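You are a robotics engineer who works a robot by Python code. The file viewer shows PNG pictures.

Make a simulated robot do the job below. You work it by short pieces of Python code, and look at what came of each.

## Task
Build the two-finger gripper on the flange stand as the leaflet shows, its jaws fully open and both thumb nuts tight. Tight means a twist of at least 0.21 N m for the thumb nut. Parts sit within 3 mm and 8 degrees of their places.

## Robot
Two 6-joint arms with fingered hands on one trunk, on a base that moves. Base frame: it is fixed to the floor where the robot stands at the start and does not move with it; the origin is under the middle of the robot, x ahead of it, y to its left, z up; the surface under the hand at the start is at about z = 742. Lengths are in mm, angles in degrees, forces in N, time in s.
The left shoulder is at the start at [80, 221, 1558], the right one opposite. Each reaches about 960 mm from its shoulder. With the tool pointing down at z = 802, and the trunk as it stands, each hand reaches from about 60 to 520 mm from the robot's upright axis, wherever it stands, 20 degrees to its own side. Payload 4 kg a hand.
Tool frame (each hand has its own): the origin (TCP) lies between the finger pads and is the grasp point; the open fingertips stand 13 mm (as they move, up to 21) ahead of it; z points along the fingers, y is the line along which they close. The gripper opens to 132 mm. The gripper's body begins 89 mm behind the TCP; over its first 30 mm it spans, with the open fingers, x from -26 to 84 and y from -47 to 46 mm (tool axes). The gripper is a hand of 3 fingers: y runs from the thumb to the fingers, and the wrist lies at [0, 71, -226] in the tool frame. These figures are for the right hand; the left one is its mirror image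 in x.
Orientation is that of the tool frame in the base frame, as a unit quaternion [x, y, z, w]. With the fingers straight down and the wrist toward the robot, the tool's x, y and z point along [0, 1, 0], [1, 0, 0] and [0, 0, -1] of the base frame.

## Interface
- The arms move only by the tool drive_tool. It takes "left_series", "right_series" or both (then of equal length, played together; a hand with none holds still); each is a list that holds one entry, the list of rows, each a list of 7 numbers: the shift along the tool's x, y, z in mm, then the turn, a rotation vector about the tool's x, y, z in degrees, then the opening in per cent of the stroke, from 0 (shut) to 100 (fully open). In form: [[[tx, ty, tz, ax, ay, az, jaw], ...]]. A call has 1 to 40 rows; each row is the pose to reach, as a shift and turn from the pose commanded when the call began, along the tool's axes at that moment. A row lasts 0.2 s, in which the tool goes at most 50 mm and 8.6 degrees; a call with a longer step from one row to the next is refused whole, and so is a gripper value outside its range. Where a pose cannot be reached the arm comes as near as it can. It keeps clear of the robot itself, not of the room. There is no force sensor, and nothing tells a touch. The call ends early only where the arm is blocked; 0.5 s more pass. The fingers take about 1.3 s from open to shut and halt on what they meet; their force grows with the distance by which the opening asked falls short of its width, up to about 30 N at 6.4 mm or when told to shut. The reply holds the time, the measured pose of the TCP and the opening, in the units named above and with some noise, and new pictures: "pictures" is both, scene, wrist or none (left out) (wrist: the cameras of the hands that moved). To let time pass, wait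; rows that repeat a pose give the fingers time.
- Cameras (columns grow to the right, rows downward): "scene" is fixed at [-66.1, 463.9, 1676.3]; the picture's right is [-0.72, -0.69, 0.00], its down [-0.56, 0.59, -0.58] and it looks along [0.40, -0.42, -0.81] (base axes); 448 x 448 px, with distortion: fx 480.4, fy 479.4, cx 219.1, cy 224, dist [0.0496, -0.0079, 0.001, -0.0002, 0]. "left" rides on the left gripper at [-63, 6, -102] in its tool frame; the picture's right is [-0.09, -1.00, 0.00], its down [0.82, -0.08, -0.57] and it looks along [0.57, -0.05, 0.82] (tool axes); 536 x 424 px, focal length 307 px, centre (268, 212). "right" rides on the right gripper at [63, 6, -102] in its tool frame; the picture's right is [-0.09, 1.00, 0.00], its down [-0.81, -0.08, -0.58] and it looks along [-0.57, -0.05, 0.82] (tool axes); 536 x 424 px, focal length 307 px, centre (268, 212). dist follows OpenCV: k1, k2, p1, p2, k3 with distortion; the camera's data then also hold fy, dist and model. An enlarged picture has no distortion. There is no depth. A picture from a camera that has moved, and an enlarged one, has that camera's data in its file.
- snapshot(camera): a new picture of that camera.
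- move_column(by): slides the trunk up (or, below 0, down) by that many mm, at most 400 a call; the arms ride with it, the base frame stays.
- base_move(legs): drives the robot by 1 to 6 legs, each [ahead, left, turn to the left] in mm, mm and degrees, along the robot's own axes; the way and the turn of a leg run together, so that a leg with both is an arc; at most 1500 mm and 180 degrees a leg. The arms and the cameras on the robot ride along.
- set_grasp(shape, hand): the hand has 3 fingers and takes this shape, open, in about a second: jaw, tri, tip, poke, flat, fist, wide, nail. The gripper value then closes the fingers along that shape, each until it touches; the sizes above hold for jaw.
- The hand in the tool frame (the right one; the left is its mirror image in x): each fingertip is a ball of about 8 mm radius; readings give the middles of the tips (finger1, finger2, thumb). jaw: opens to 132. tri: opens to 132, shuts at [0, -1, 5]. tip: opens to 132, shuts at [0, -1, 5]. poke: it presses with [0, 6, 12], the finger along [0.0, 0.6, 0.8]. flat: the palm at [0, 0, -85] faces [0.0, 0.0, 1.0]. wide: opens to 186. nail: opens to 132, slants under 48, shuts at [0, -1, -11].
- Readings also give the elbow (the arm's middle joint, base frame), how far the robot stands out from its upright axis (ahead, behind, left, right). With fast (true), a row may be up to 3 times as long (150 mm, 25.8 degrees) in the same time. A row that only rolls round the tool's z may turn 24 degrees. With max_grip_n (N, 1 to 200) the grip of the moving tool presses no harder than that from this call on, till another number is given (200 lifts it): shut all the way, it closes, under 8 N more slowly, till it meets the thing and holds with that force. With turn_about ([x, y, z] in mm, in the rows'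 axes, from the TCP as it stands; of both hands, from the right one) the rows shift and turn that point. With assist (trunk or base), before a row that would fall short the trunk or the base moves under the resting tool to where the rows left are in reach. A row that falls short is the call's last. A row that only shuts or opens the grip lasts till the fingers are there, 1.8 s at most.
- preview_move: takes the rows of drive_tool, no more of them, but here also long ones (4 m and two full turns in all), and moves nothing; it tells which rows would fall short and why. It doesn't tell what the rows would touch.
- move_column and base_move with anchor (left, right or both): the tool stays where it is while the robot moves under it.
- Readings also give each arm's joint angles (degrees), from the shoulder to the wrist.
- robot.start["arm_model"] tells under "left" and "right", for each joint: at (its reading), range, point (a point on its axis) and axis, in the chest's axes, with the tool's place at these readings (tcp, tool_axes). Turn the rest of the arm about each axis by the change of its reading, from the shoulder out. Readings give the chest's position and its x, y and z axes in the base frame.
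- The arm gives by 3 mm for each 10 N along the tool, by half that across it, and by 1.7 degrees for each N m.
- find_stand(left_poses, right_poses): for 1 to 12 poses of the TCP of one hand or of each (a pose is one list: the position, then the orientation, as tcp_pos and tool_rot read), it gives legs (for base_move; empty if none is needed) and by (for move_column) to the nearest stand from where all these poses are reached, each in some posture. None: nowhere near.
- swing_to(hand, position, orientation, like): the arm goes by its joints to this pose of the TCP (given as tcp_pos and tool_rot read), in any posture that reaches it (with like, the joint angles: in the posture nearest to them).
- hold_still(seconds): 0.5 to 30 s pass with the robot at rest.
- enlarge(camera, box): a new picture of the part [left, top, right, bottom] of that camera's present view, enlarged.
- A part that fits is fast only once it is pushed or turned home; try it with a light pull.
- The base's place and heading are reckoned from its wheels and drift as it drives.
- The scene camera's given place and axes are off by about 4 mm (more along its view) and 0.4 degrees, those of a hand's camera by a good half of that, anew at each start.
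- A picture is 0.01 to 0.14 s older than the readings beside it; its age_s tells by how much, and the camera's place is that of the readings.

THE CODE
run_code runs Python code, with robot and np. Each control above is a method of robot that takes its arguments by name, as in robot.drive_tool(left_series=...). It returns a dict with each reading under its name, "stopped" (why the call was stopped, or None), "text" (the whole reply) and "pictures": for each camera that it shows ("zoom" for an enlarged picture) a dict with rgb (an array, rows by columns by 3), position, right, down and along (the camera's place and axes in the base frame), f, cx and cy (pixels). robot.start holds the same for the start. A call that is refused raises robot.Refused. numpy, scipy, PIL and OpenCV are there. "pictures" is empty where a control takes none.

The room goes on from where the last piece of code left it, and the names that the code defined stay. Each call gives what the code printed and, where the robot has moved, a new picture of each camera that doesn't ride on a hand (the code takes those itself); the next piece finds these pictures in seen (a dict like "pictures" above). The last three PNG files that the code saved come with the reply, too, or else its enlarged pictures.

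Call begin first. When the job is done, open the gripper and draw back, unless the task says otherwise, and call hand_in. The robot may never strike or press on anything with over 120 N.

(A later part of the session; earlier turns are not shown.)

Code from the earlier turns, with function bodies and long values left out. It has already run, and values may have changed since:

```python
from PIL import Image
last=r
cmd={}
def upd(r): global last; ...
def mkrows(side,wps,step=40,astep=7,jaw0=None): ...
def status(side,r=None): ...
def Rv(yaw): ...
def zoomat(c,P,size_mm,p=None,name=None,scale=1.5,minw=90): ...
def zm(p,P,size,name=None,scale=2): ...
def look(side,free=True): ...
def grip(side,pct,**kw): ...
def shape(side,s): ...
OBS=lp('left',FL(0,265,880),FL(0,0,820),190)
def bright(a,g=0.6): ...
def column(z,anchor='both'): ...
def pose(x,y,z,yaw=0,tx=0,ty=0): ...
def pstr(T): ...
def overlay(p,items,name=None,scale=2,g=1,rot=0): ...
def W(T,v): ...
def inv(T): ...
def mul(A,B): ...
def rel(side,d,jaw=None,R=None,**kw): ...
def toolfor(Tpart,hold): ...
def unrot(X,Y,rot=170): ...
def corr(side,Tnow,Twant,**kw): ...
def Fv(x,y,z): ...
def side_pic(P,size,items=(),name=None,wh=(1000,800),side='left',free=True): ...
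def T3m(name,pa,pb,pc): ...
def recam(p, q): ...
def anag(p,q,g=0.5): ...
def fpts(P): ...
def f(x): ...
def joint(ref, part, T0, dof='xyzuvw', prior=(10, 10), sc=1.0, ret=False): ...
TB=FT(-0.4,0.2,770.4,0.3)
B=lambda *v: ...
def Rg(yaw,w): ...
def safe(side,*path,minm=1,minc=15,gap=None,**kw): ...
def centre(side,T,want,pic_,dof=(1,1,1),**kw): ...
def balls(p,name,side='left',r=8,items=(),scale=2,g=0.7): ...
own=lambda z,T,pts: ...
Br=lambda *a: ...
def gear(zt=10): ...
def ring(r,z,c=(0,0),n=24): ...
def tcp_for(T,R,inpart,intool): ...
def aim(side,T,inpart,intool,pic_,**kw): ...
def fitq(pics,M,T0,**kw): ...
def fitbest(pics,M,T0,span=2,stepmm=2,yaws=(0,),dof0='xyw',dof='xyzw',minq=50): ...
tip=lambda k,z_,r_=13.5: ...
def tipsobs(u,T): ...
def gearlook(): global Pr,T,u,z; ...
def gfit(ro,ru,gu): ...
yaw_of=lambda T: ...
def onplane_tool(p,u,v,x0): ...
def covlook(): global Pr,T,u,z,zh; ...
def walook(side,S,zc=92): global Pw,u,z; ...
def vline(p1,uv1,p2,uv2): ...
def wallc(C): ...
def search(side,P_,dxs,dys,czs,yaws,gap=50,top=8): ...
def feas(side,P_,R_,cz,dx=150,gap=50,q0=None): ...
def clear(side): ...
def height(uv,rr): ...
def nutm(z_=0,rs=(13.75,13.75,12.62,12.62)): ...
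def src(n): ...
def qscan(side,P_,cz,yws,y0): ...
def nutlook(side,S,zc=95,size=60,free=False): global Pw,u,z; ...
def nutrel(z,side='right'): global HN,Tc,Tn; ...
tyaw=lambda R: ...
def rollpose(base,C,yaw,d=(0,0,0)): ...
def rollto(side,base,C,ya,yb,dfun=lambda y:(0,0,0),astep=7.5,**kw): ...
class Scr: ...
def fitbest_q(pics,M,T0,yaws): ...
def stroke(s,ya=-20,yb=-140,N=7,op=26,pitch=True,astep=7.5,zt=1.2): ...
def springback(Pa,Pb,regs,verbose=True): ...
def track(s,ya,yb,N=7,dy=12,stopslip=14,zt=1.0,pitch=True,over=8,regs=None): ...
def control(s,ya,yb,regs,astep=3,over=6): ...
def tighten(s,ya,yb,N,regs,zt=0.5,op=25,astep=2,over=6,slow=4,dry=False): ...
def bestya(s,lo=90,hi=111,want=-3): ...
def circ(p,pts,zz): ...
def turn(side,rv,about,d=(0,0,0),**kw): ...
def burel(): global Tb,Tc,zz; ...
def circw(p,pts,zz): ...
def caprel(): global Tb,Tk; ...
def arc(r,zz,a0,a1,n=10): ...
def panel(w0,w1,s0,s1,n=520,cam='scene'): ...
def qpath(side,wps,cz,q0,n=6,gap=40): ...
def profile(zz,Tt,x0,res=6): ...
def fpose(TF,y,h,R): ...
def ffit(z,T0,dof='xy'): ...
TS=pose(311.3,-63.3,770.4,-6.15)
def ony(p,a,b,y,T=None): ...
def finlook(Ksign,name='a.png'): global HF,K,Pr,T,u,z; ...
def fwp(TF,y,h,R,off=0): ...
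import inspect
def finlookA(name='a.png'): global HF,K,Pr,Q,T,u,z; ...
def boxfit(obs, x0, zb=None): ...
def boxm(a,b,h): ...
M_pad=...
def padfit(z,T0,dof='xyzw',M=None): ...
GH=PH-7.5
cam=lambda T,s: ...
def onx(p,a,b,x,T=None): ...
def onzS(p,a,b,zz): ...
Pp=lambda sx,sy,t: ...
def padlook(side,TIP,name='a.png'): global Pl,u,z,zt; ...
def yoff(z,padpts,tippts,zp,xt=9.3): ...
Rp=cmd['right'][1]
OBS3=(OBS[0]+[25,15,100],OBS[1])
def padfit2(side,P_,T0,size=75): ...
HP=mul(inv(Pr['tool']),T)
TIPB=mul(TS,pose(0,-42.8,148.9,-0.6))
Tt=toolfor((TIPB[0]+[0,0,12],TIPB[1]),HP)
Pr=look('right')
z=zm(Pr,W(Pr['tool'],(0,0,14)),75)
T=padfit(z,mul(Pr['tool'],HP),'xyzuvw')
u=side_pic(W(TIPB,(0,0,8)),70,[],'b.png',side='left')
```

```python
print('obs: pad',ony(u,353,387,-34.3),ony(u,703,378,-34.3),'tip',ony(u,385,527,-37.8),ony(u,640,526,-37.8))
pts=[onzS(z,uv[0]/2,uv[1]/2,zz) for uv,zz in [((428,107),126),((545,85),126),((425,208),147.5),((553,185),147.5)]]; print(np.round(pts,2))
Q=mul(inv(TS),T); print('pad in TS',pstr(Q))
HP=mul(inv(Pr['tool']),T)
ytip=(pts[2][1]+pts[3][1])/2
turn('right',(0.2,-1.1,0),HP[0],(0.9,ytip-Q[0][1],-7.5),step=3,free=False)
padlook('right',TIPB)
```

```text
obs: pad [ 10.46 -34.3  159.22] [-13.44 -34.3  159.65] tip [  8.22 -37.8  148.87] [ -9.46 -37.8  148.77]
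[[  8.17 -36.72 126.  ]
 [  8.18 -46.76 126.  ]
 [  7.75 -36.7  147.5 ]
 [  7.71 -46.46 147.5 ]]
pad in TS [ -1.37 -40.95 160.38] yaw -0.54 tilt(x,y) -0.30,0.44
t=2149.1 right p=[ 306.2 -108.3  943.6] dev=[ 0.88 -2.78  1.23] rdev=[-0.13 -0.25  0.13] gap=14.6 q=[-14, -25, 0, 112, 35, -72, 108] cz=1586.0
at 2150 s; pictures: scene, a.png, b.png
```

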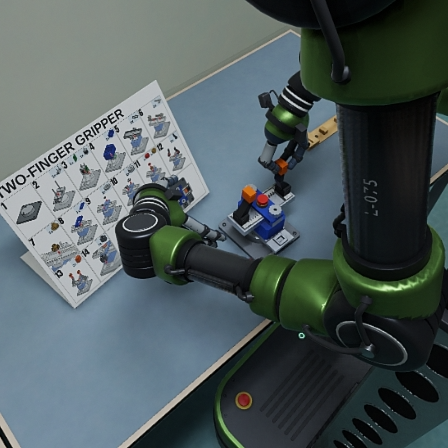

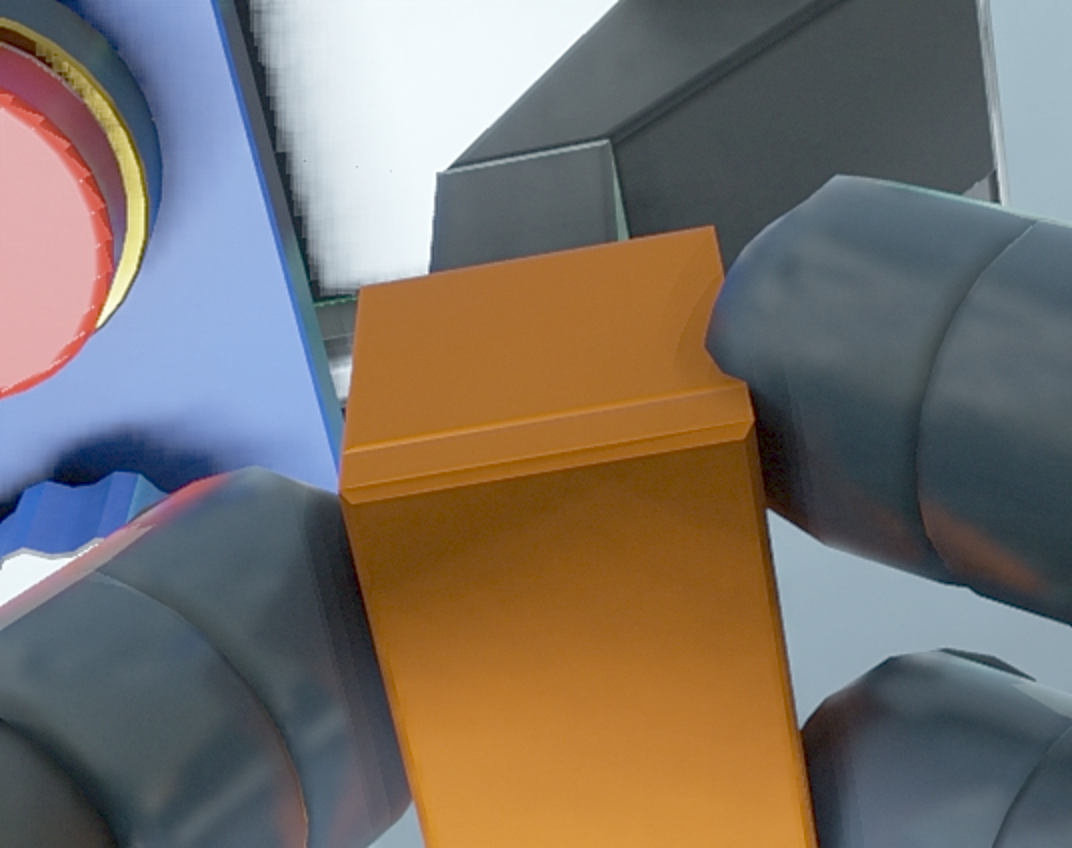

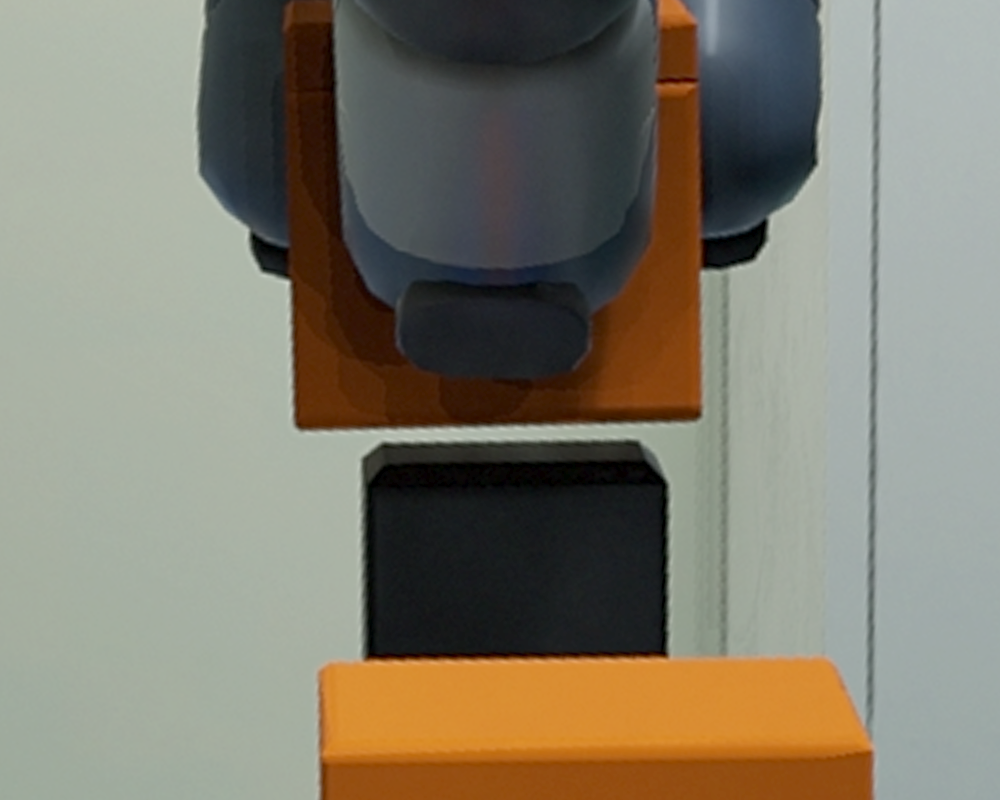

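```python
print('obs: pad',ony(u,296,431,-34.3),ony(u,702,420,-34.3),'tip',ony(u,368,487,-37.8),ony(u,667,484,-37.8))
yoff(z,[(361,288),(713,226)],[(430,272),(617,242)],152.7,xt=8.2)
for _ in range(2): rel('right',TB[1]@np.array([-0.6,0.3,0]),free=False,quiet=True)
padlook('right',TIPB)
```

```text
obs: pad [ 12.37 -34.3  152.62] [-11.41 -34.3  153.05] tip [  8.08 -37.8  148.6 ] [ -9.66 -37.8  148.61]
pad [[13.31, -35.84, 152.7], [13.19, -52.9, 152.7]] tip [[8.2, -37.62, 138.46], [8.2, -47.73, 139.08]] dy -1.6903834860881837
at 2152 s; pictures: scene, a.png, b.png
```

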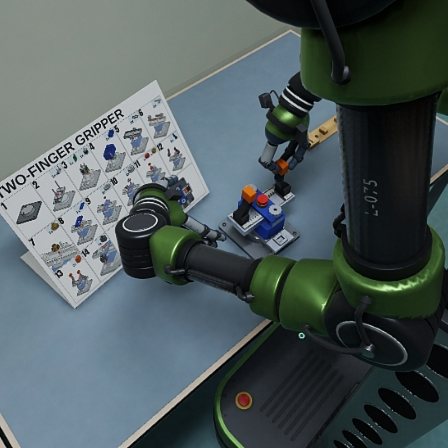

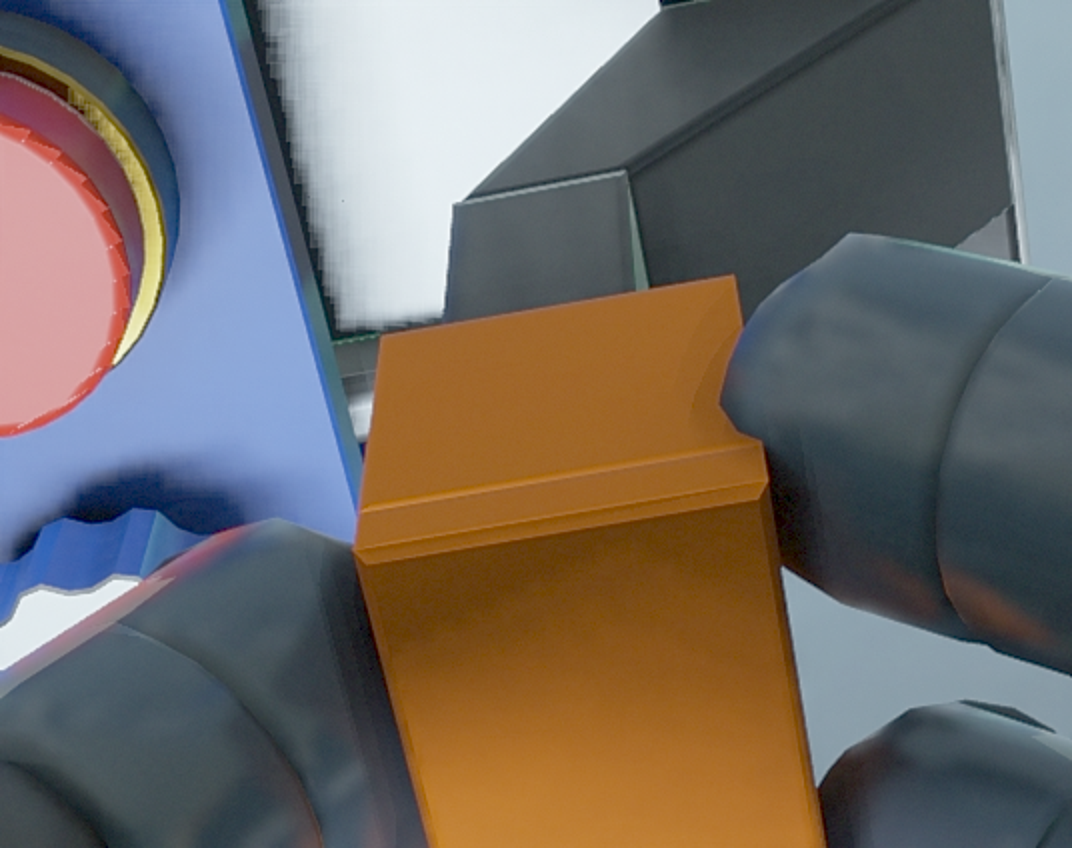

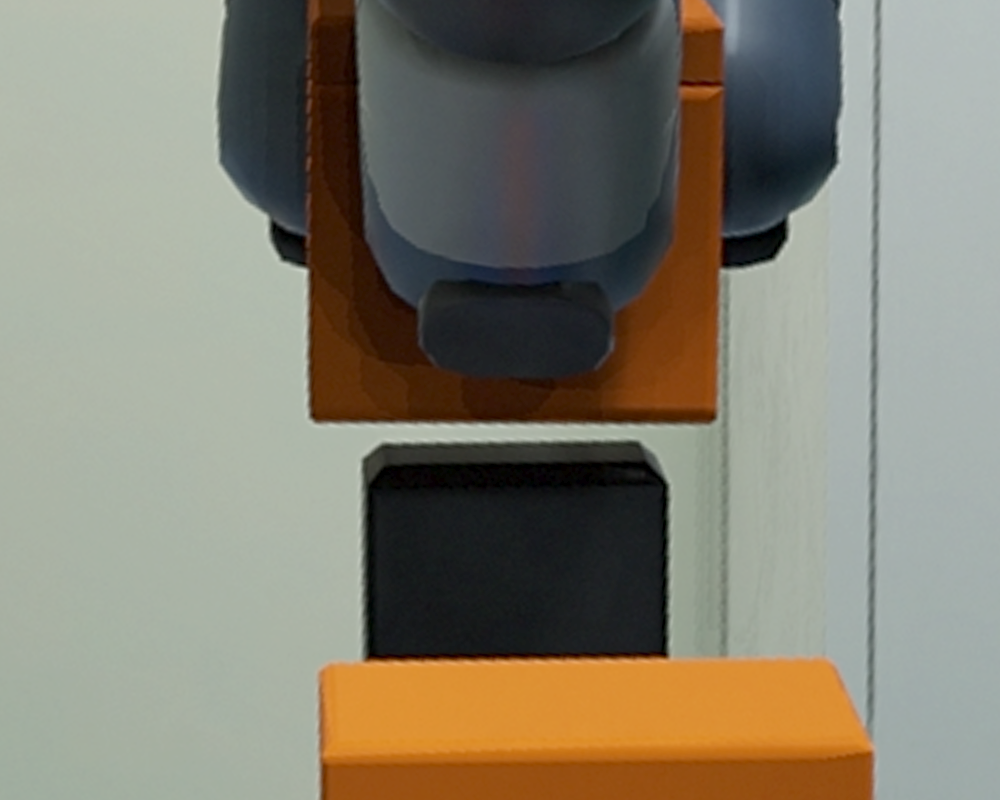

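```python
print(W(inv(TS),z['position']))
for zp in (151.5,153): yoff(z,[(382,336),(734,275)],[(443,322),(636,291)],zp,xt=8.2)
yoff(z,[(382,336),(734,275)],[(455,204),(627,171)],152,xt=8.2)
```

```text
[ 56.88 -53.63 276.26]
pad [[10.52, -36.1, 151.5], [10.33, -53.46, 151.5]] tip [[8.2, -38.4, 144.87], [8.2, -48.42, 145.5]] dy -1.372449514984833
pad [[11.08, -36.31, 153.0], [10.89, -53.47, 153.0]] tip [[8.2, -38.4, 144.87], [8.2, -48.42, 145.5]] dy -1.4788609825185226
pad [[10.71, -36.17, 152.0], [10.52, -53.46, 152.0]] tip [[8.2, -38.52, 126.8], [8.2, -48.46, 126.65]] dy -1.3261490990881981
at 2152 s; pictures: none, as the robot has not moved
```

```python
for _ in range(3): rel('right',TB[1]@np.array([-0.1,0.47,0]),free=False,quiet=True)
padlook('right',TIPB)
```

```text
at 2154 s; pictures: scene, a.png, b.png
```

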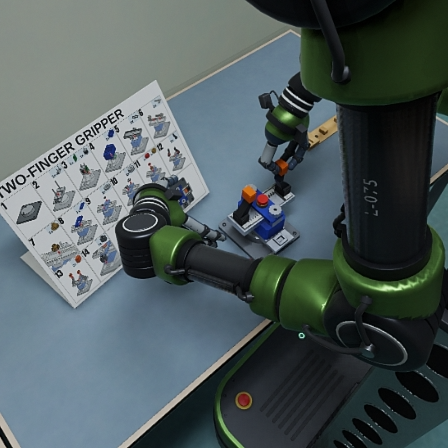

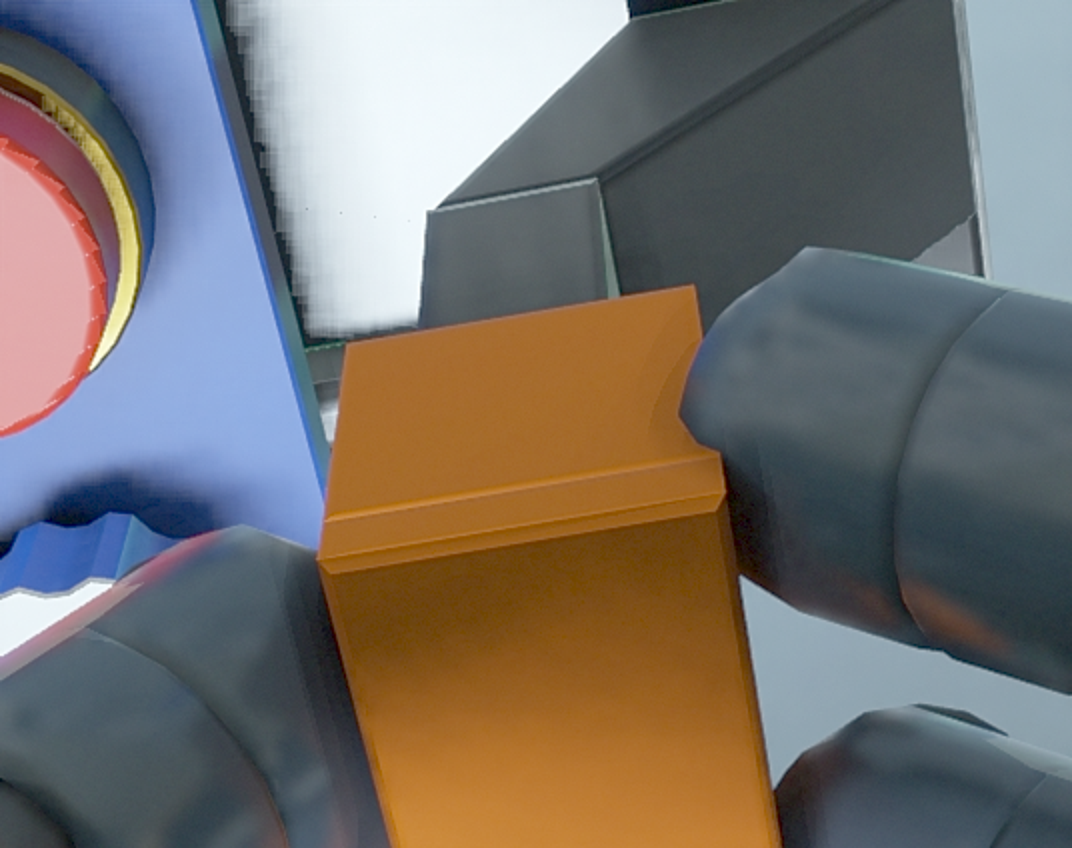

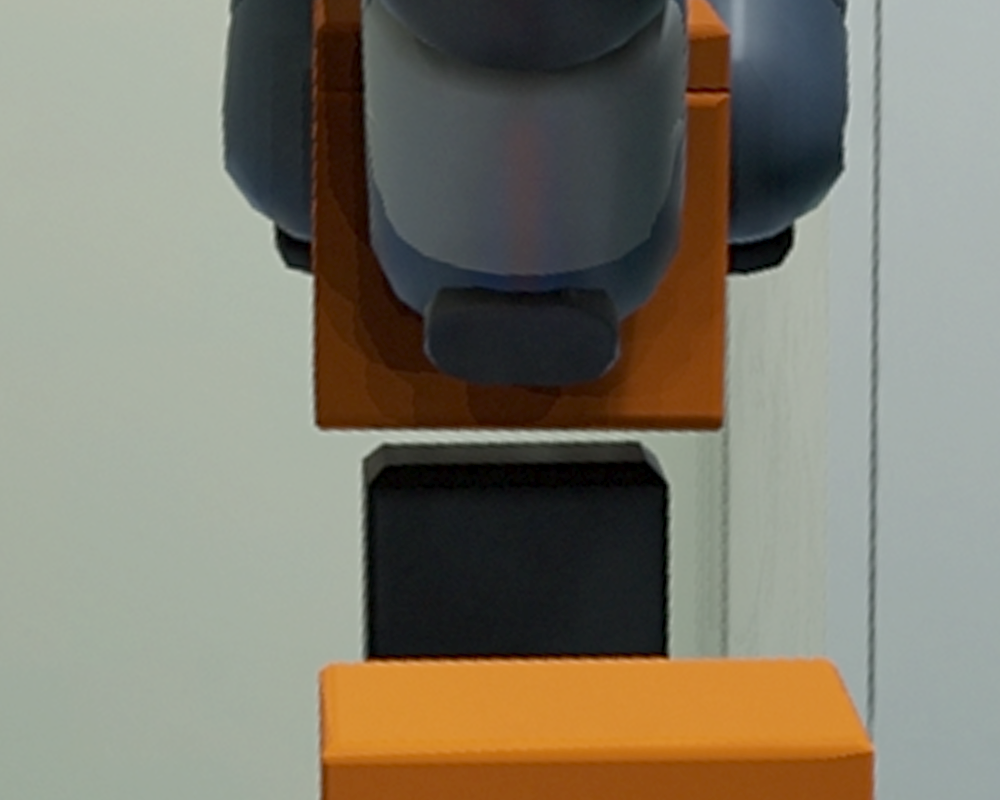

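```python
yoff(z,[(347,345),(694,285)],[(428,212),(598,179)],152.5,xt=8.2)
a_=[onzS(z,p[0]/2,p[1]/2,152.5)[1] for p in [(347,345),(694,285)]]; b_=[onx(z,p[0]/2,p[1]/2,8.2)[1] for p in [(428,212),(598,179)]]
dy=np.mean(a_)-np.mean(b_); assert abs(dy)<1.0
rel('right',TB[1]@np.array([0,-dy,0]),free=False,quiet=True)
for _ in range(4): rel('right',(0,0,-2),step=0.7,free=False,quiet=True)
status('right')
padlook('right',TIPB)
```

```text
pad [[10.7, -34.51, 152.5], [10.52, -51.62, 152.5]] tip [[8.2, -37.28, 127.25], [8.2, -47.16, 127.02]] dy -0.8453696362059304
t=2158.1 right p=[ 304.6 -104.5  934. ] dev=[ 0.55 -1.95 -0.37] rdev=[-0.13 -0.25  0.13] gap=15.1 q=[-15, -25, 0, 110, 35, -70, 108] cz=1586.0
at 2159 s; pictures: scene, a.png, b.png
```

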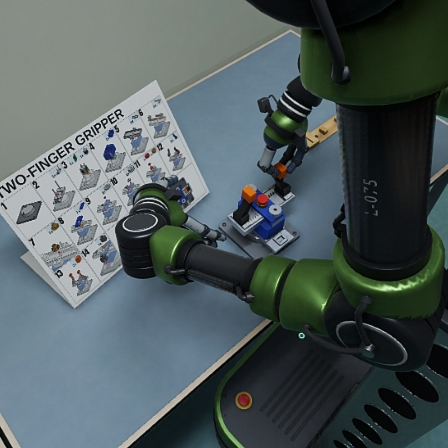

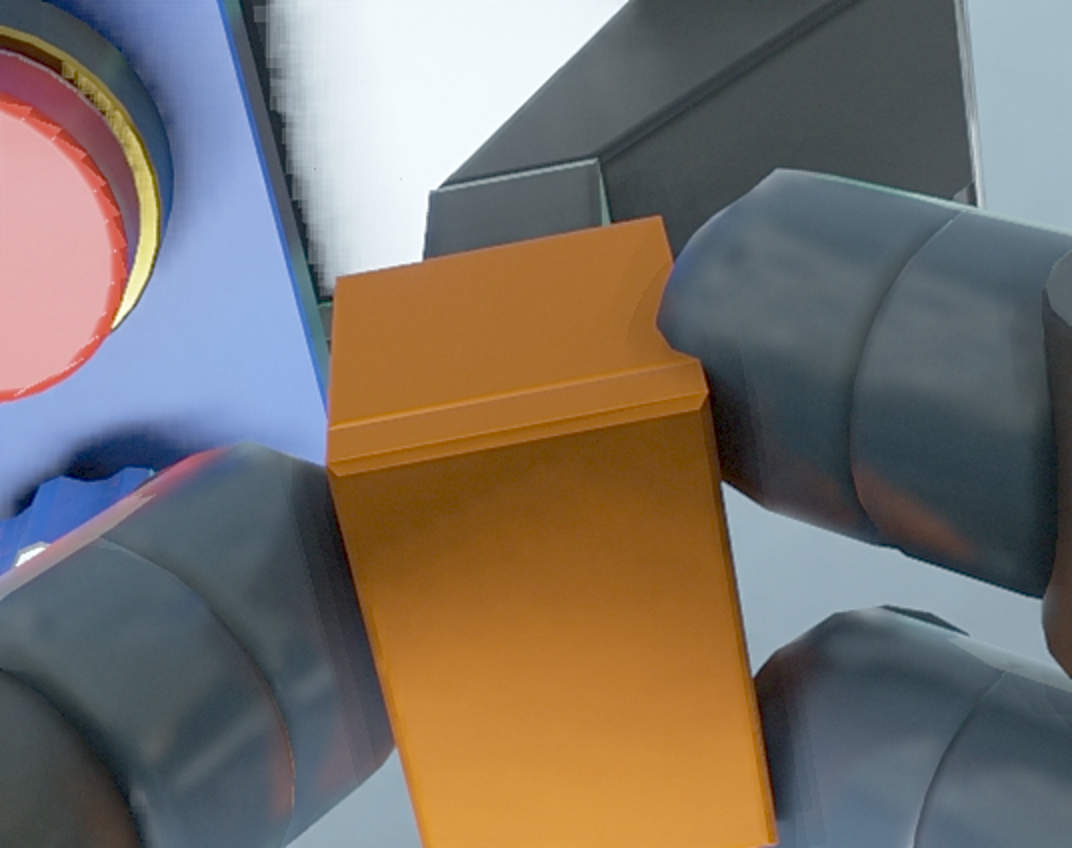

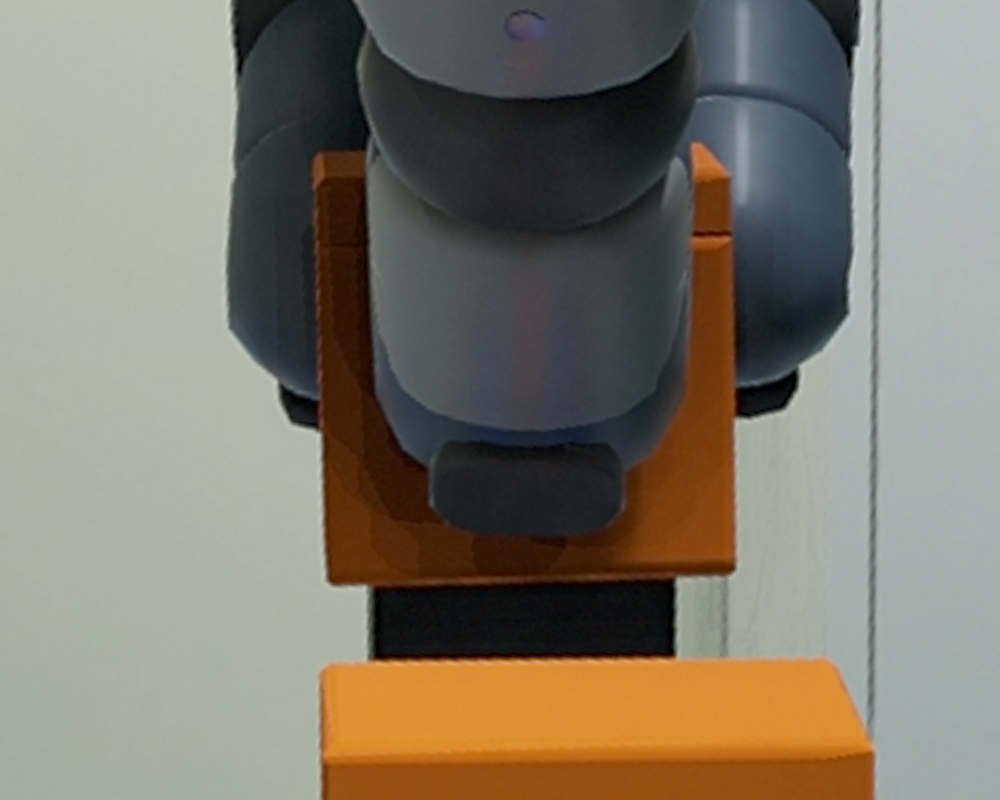

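```python
print(ony(u,530,580,-34.3),ony(u,710,236,-34.3))
rel('right',TB[1]@np.array([0.6,-0.3,0]),free=False,quiet=True)
for _ in range(6): rel('right',(0,0,-2),step=0.7,free=False,quiet=True)
status('right')
padlook('right',(TIPB[0]+[0,0,-4],TIPB[1]))
```

```text
[ -1.32 -34.3  143.6 ] [-11.81 -34.3  163.93]
t=2164.9 right p=[ 304.9 -104.9  921.9] dev=[ 0.27 -2.   -0.47] rdev=[-0.13 -0.25  0.13] gap=14.6 q=[-15, -24, 0, 108, 36, -69, 106] cz=1586.0
at 2166 s; pictures: scene, a.png, b.png
```

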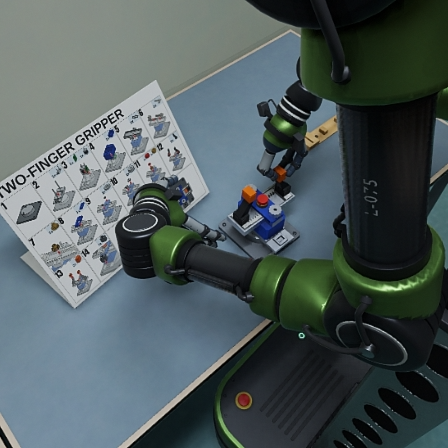

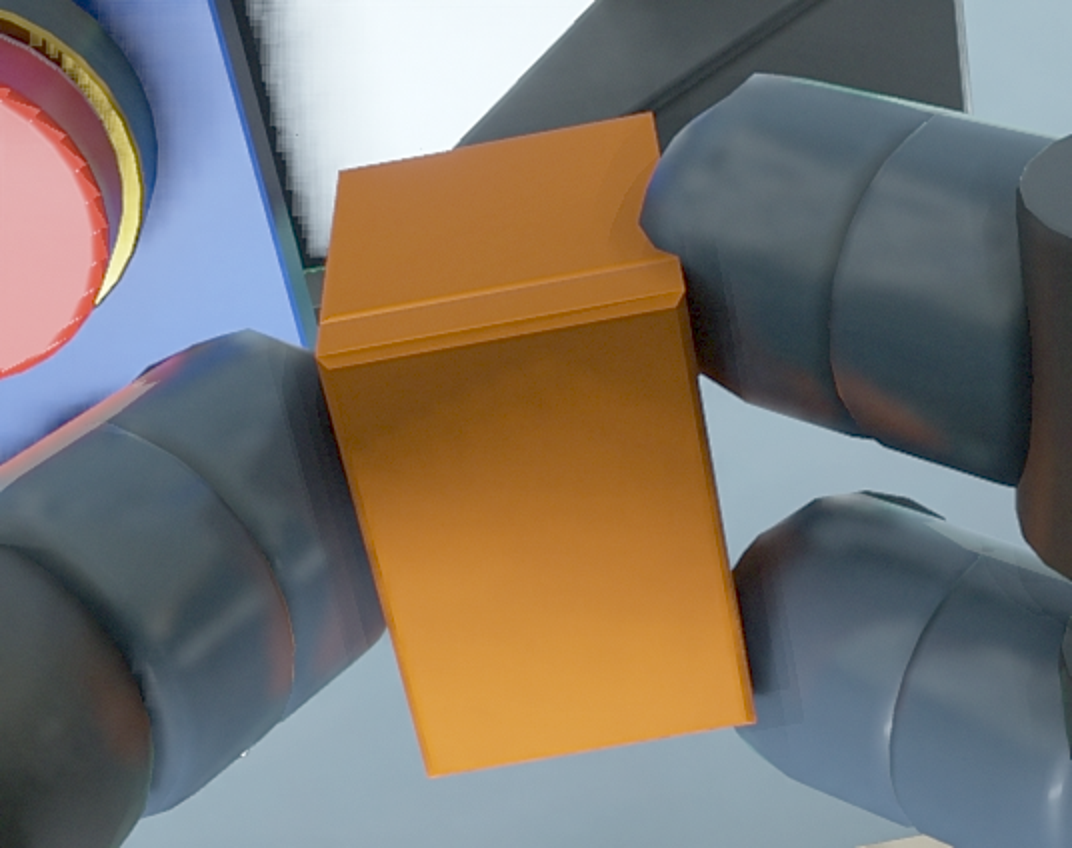

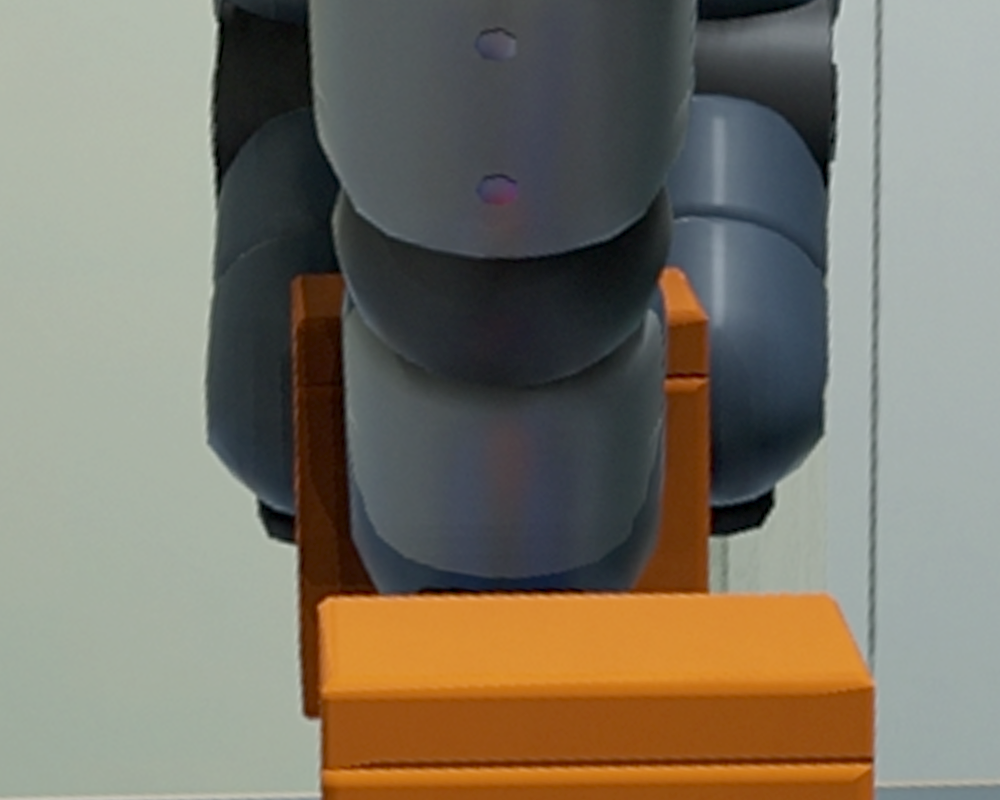

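```python
print('line B',ony(u,690,377,-34.3),'bottom',ony(u,310,717,-34.3),'line A',ony(u,600,767,52.0))
rel('right',TB[1]@np.array([-0.5,0,0]),free=False,quiet=True)
for _ in range(4): rel('right',(0,0,-1),step=0.5,free=False,quiet=True)
status('right')
padlook('right',(TIPB[0]+[0,0,-4],TIPB[1]))
```

```text
line B [-10.69 -34.3  151.71] bottom [ 11.66 -34.3  131.56] line A [  0.6   52.   150.04]
t=2169.0 right p=[ 305.3 -105.7  920. ] dev=[ 1.17 -2.84  1.63] rdev=[-0.14 -0.37  0.14] gap=14.6 q=[-15, -24, 0, 107, 36, -69, 106] cz=1586.1
at 2170 s; pictures: scene, a.png, b.png
```

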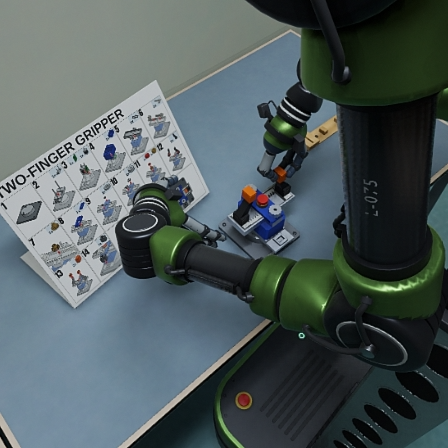

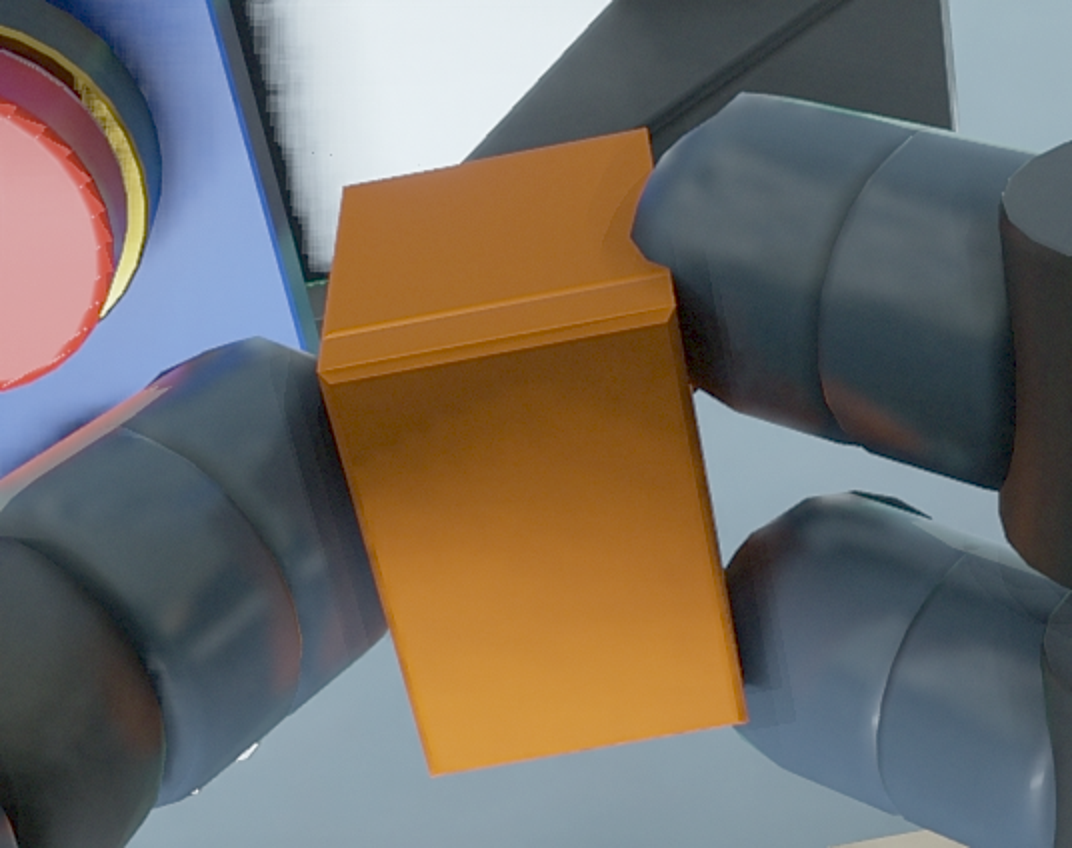

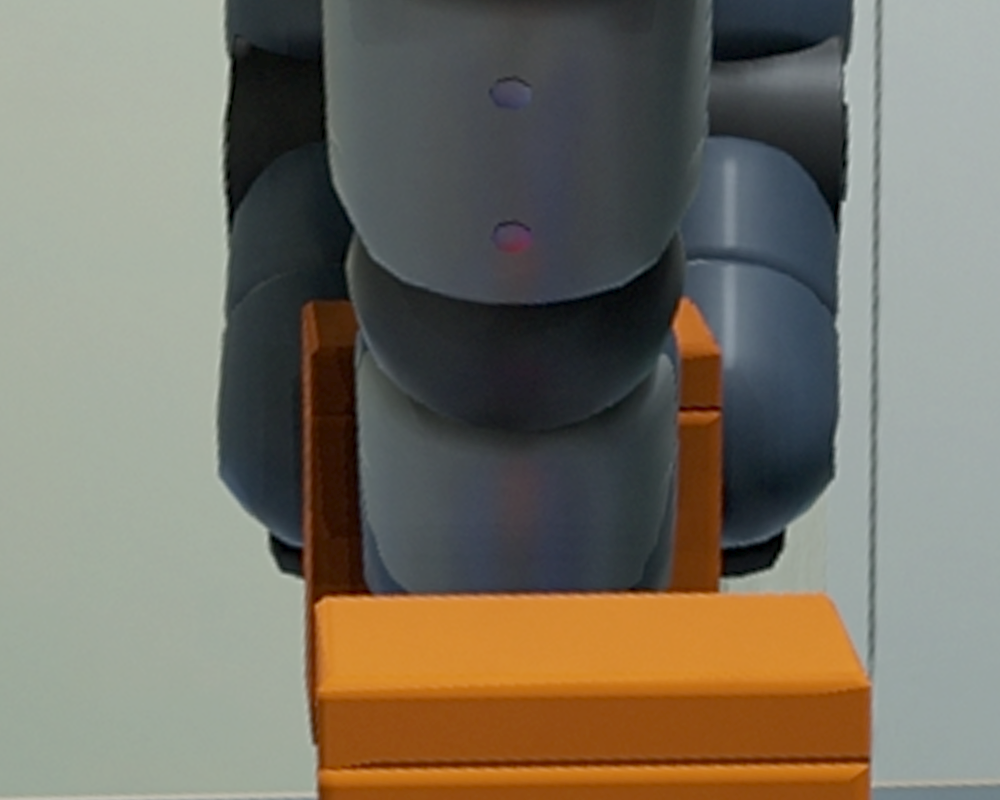

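```python
print('line B',ony(u,700,410,-34.3))
rel('right',(0,0,1.5),step=0.7,free=False,quiet=True)
grip('right',26)
rel('right',(0,0,34),step=4,free=False)
safe('right',((335,-200,960),Rv(-100)),((380,-300,900),Rv(-110)),gap=36,step=25)
u=side_pic(W(TS,(0,0,115)),120,[],'b.png',side='left')
r=robot.snapshot(camera='scene'); zs=zoomat('scene',W(TS,(0,0,60)),260,None); Image.fromarray(zs['rgb']).resize((896,896),Image.LANCZOS).save('a.png')
```

```text
line B [-11.29 -34.3  149.74]
 grip 26 gap 34.1 [[11.9, 25.1, 5.3], [-12.8, 25.2, 5.9], [0.2, -25.8, 4.1]] 
t=2174.1 right p=[ 306.  -106.4  953.1] dev=[ 1.87 -3.54 -0.77] rdev=[-0.13 -0.25  0.13] gap=34.2 q=[-15, -25, 0, 114, 35, -73, 109] cz=1586.0
t=2176.7 right p=[ 382.8 -300.9  901.8] dev=[ 2.8 -0.9  1.8] rdev=[-0.06 -0.34 -0.04] gap=34.2 q=[28, -9, 0, 92, 40, -89, 79] cz=1586.0
at 2177 s; pictures: scene, b.png, a.png
```

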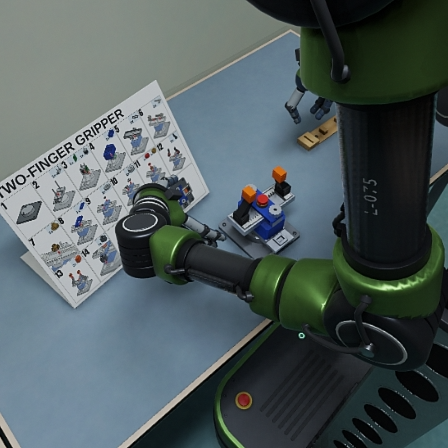

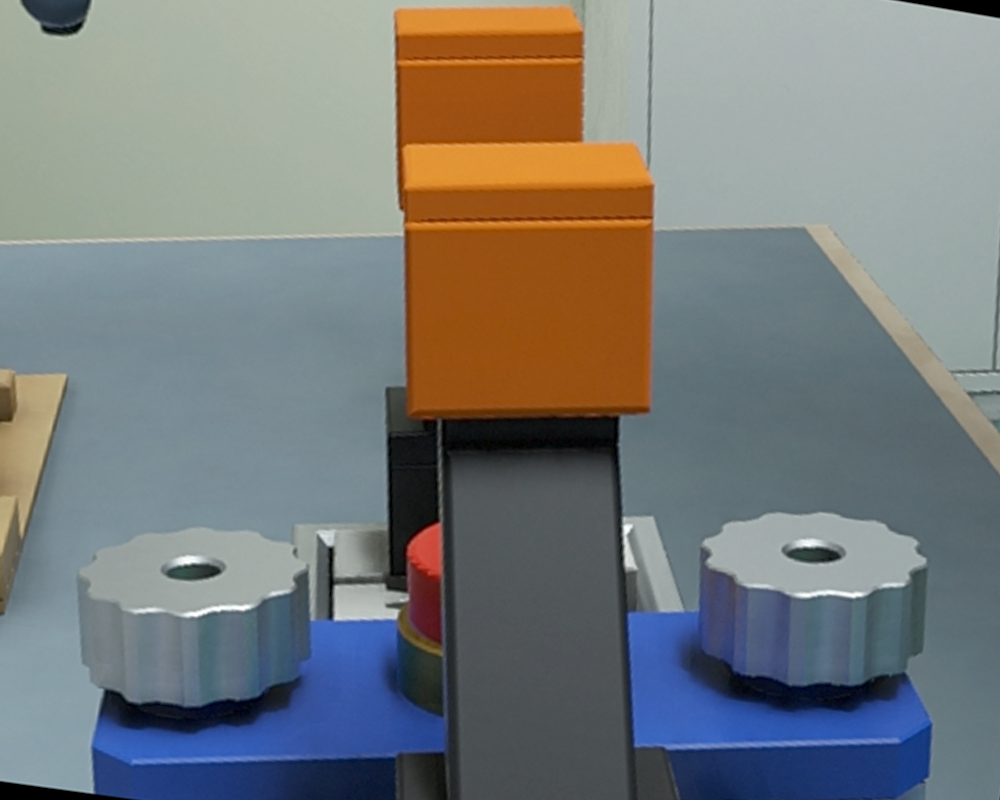

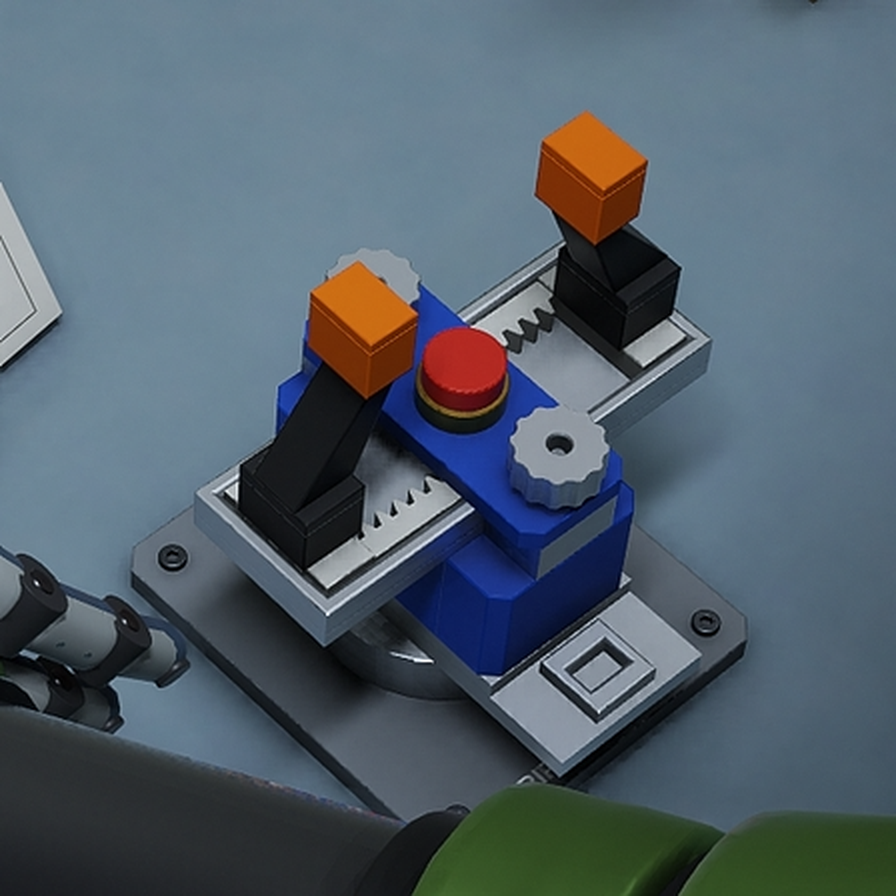

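```python
import re
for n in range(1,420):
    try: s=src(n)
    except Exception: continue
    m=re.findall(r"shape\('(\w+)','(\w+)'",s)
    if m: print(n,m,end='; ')
print()
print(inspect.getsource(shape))
for sh in ('tip','tri','nail'):
    shape('right',sh)
    for pc in (35,22,10):
        grip('right',pc,max_grip_n=200)
    Pr=look('right'); Image.fromarray(Pr['rgb']).save({'tip':'a.png','tri':'b.png','nail':'c.png'}[sh])
```

```text
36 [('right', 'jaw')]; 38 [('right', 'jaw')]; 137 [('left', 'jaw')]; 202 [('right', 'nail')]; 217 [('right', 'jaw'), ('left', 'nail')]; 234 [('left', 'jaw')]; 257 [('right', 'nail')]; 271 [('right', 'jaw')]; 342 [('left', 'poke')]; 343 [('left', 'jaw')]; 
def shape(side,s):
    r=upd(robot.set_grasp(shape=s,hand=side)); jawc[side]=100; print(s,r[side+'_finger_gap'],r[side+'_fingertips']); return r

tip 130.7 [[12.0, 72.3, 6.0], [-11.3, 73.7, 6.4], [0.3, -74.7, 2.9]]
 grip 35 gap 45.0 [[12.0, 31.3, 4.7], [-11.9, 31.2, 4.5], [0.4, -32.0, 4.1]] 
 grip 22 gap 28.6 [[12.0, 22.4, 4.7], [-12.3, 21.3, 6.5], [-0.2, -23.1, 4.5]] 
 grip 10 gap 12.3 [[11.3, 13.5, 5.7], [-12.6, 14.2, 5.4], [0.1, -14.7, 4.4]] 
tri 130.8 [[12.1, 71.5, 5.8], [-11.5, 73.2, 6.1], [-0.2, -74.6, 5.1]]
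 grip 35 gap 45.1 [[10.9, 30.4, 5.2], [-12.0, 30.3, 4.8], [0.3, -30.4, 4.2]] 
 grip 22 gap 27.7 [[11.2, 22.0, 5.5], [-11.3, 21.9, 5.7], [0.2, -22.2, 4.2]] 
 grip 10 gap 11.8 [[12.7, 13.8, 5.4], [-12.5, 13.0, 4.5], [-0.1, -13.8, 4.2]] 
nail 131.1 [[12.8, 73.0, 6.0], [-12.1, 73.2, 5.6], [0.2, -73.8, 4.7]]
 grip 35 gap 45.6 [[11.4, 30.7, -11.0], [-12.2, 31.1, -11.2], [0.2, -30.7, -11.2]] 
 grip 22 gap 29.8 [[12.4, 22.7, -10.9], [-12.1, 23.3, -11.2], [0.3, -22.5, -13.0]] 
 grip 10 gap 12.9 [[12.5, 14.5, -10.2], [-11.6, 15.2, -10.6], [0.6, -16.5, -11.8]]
at 2195 s; pictures: scene, a.png, b.png, c.png
```

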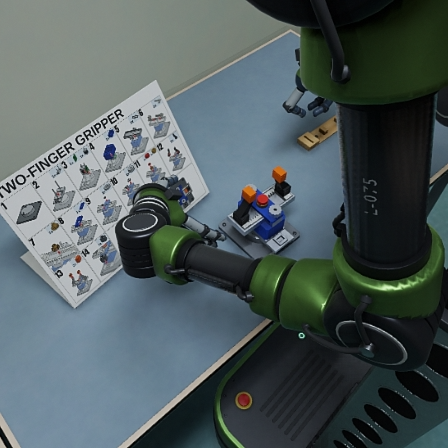

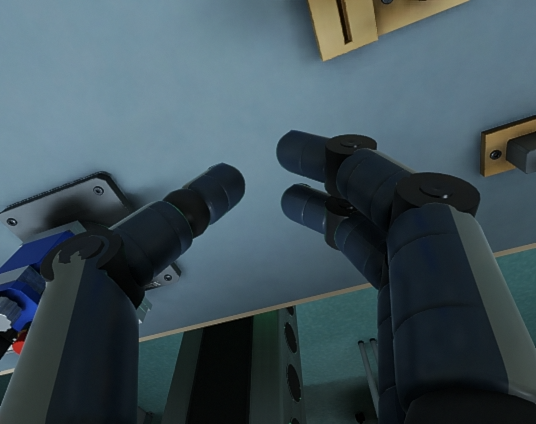

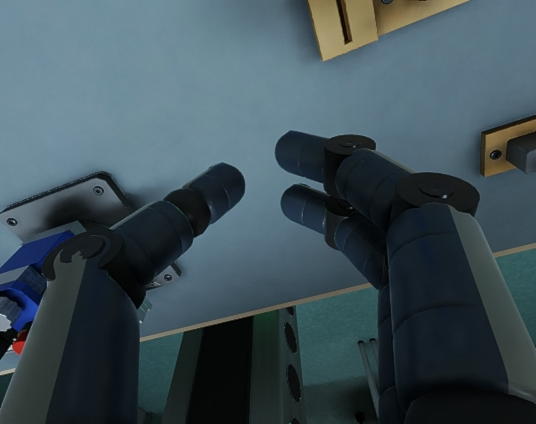

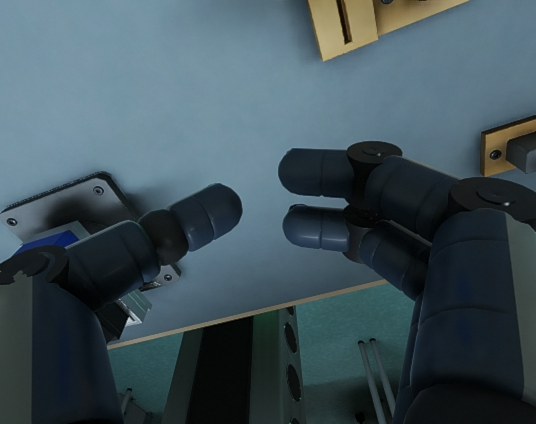

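```python
shape('right','jaw'); grip('right',45,max_grip_n=8)
safe('right',((340,-400,870),Rv(-110)),((270,-490,850),Rv(-110)),gap=60,step=25)
Pr=look('right'); Image.fromarray(Pr['rgb']).save('b.png'); z=zm(Pr,(247,-502,765),110); Image.fromarray(bright(z['rgb'],0.5)).resize((1072,848),Image.BICUBIC).save('a.png')
```

```text
jaw 131.9 [[12.1, 72.2, 6.3], [-12.1, 72.4, 5.9], [0.1, -73.7, 4.8]]
 grip 45 gap 58.4 [[12.0, 37.1, 4.7], [-12.8, 37.5, 5.3], [-0.6, -37.3, 3.9]] 
t=2200.7 right p=[ 267.2 -491.8  848.6] dev=[-2.8 -1.8 -1.4] rdev=[0.06 0.34 0.08] gap=58.9 q=[65, 3, 0, 69, 28, -102, 44] cz=1585.5
at 2201 s; pictures: scene, b.png, a.png
```

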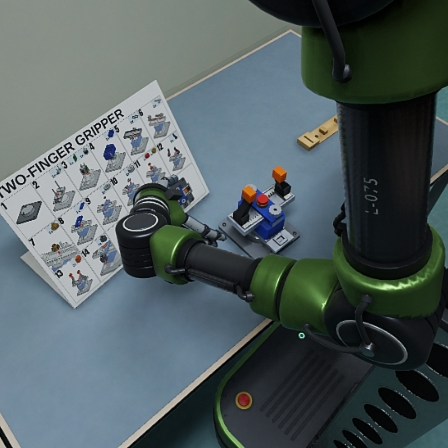

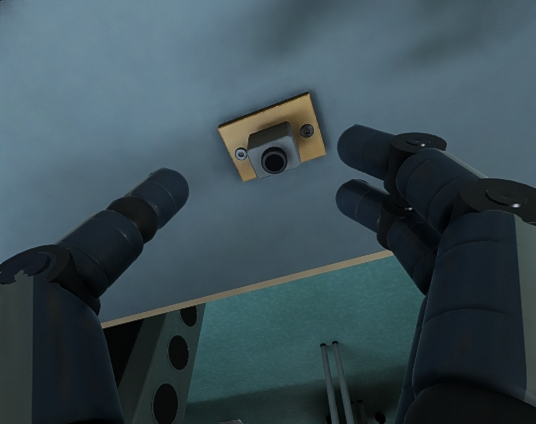

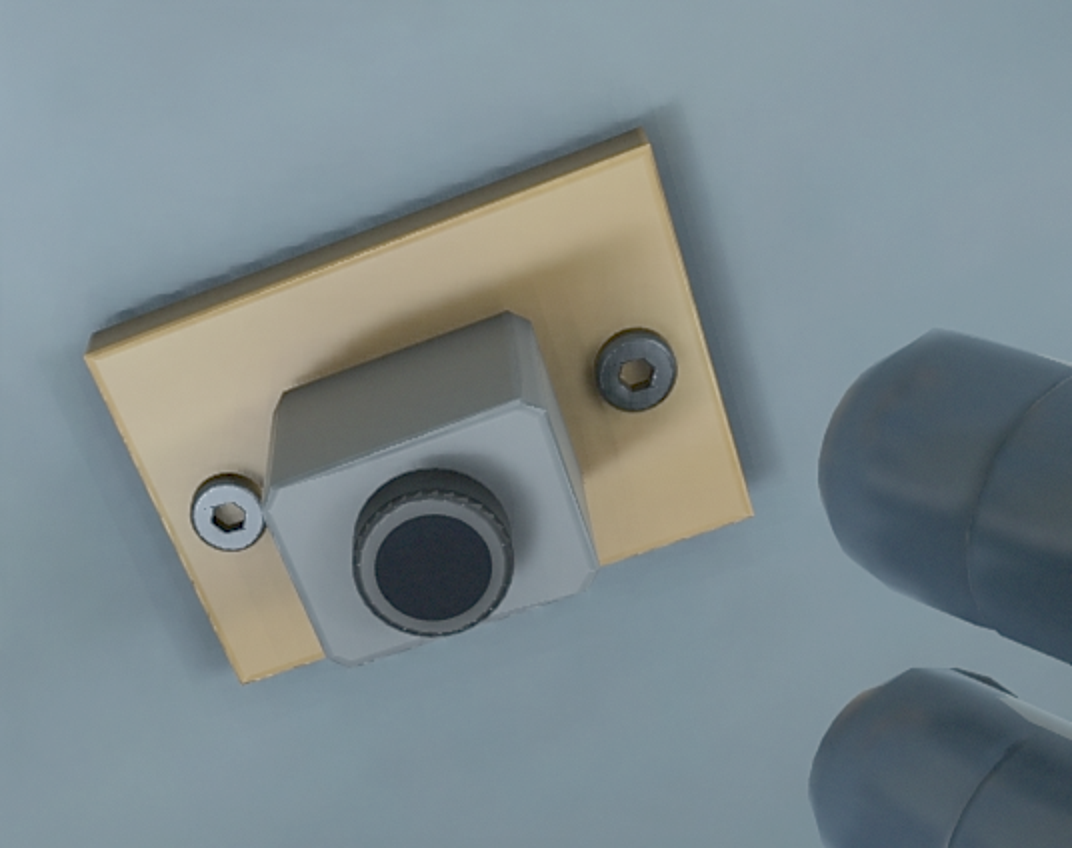

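```python
z1=z
safe('right',((345,-480,815),Rv(-100)),gap=60,step=25)
Pr=look('right'); Image.fromarray(Pr['rgb']).save('b.png'); z2=zm(Pr,(247,-502,765),90); Image.fromarray(bright(z2['rgb'],0.5)).resize((1072,848),Image.BICUBIC).save('a.png')
```

```text
t=2202.6 right p=[ 345.8 -481.8  815.3] dev=[ 0.8 -1.8  0.3] rdev=[-0.21  0.25  0.02] gap=58.9 q=[53, 14, 0, 49, 28, -92, 41] cz=1586.6
at 2203 s; pictures: scene, b.png, a.png
```

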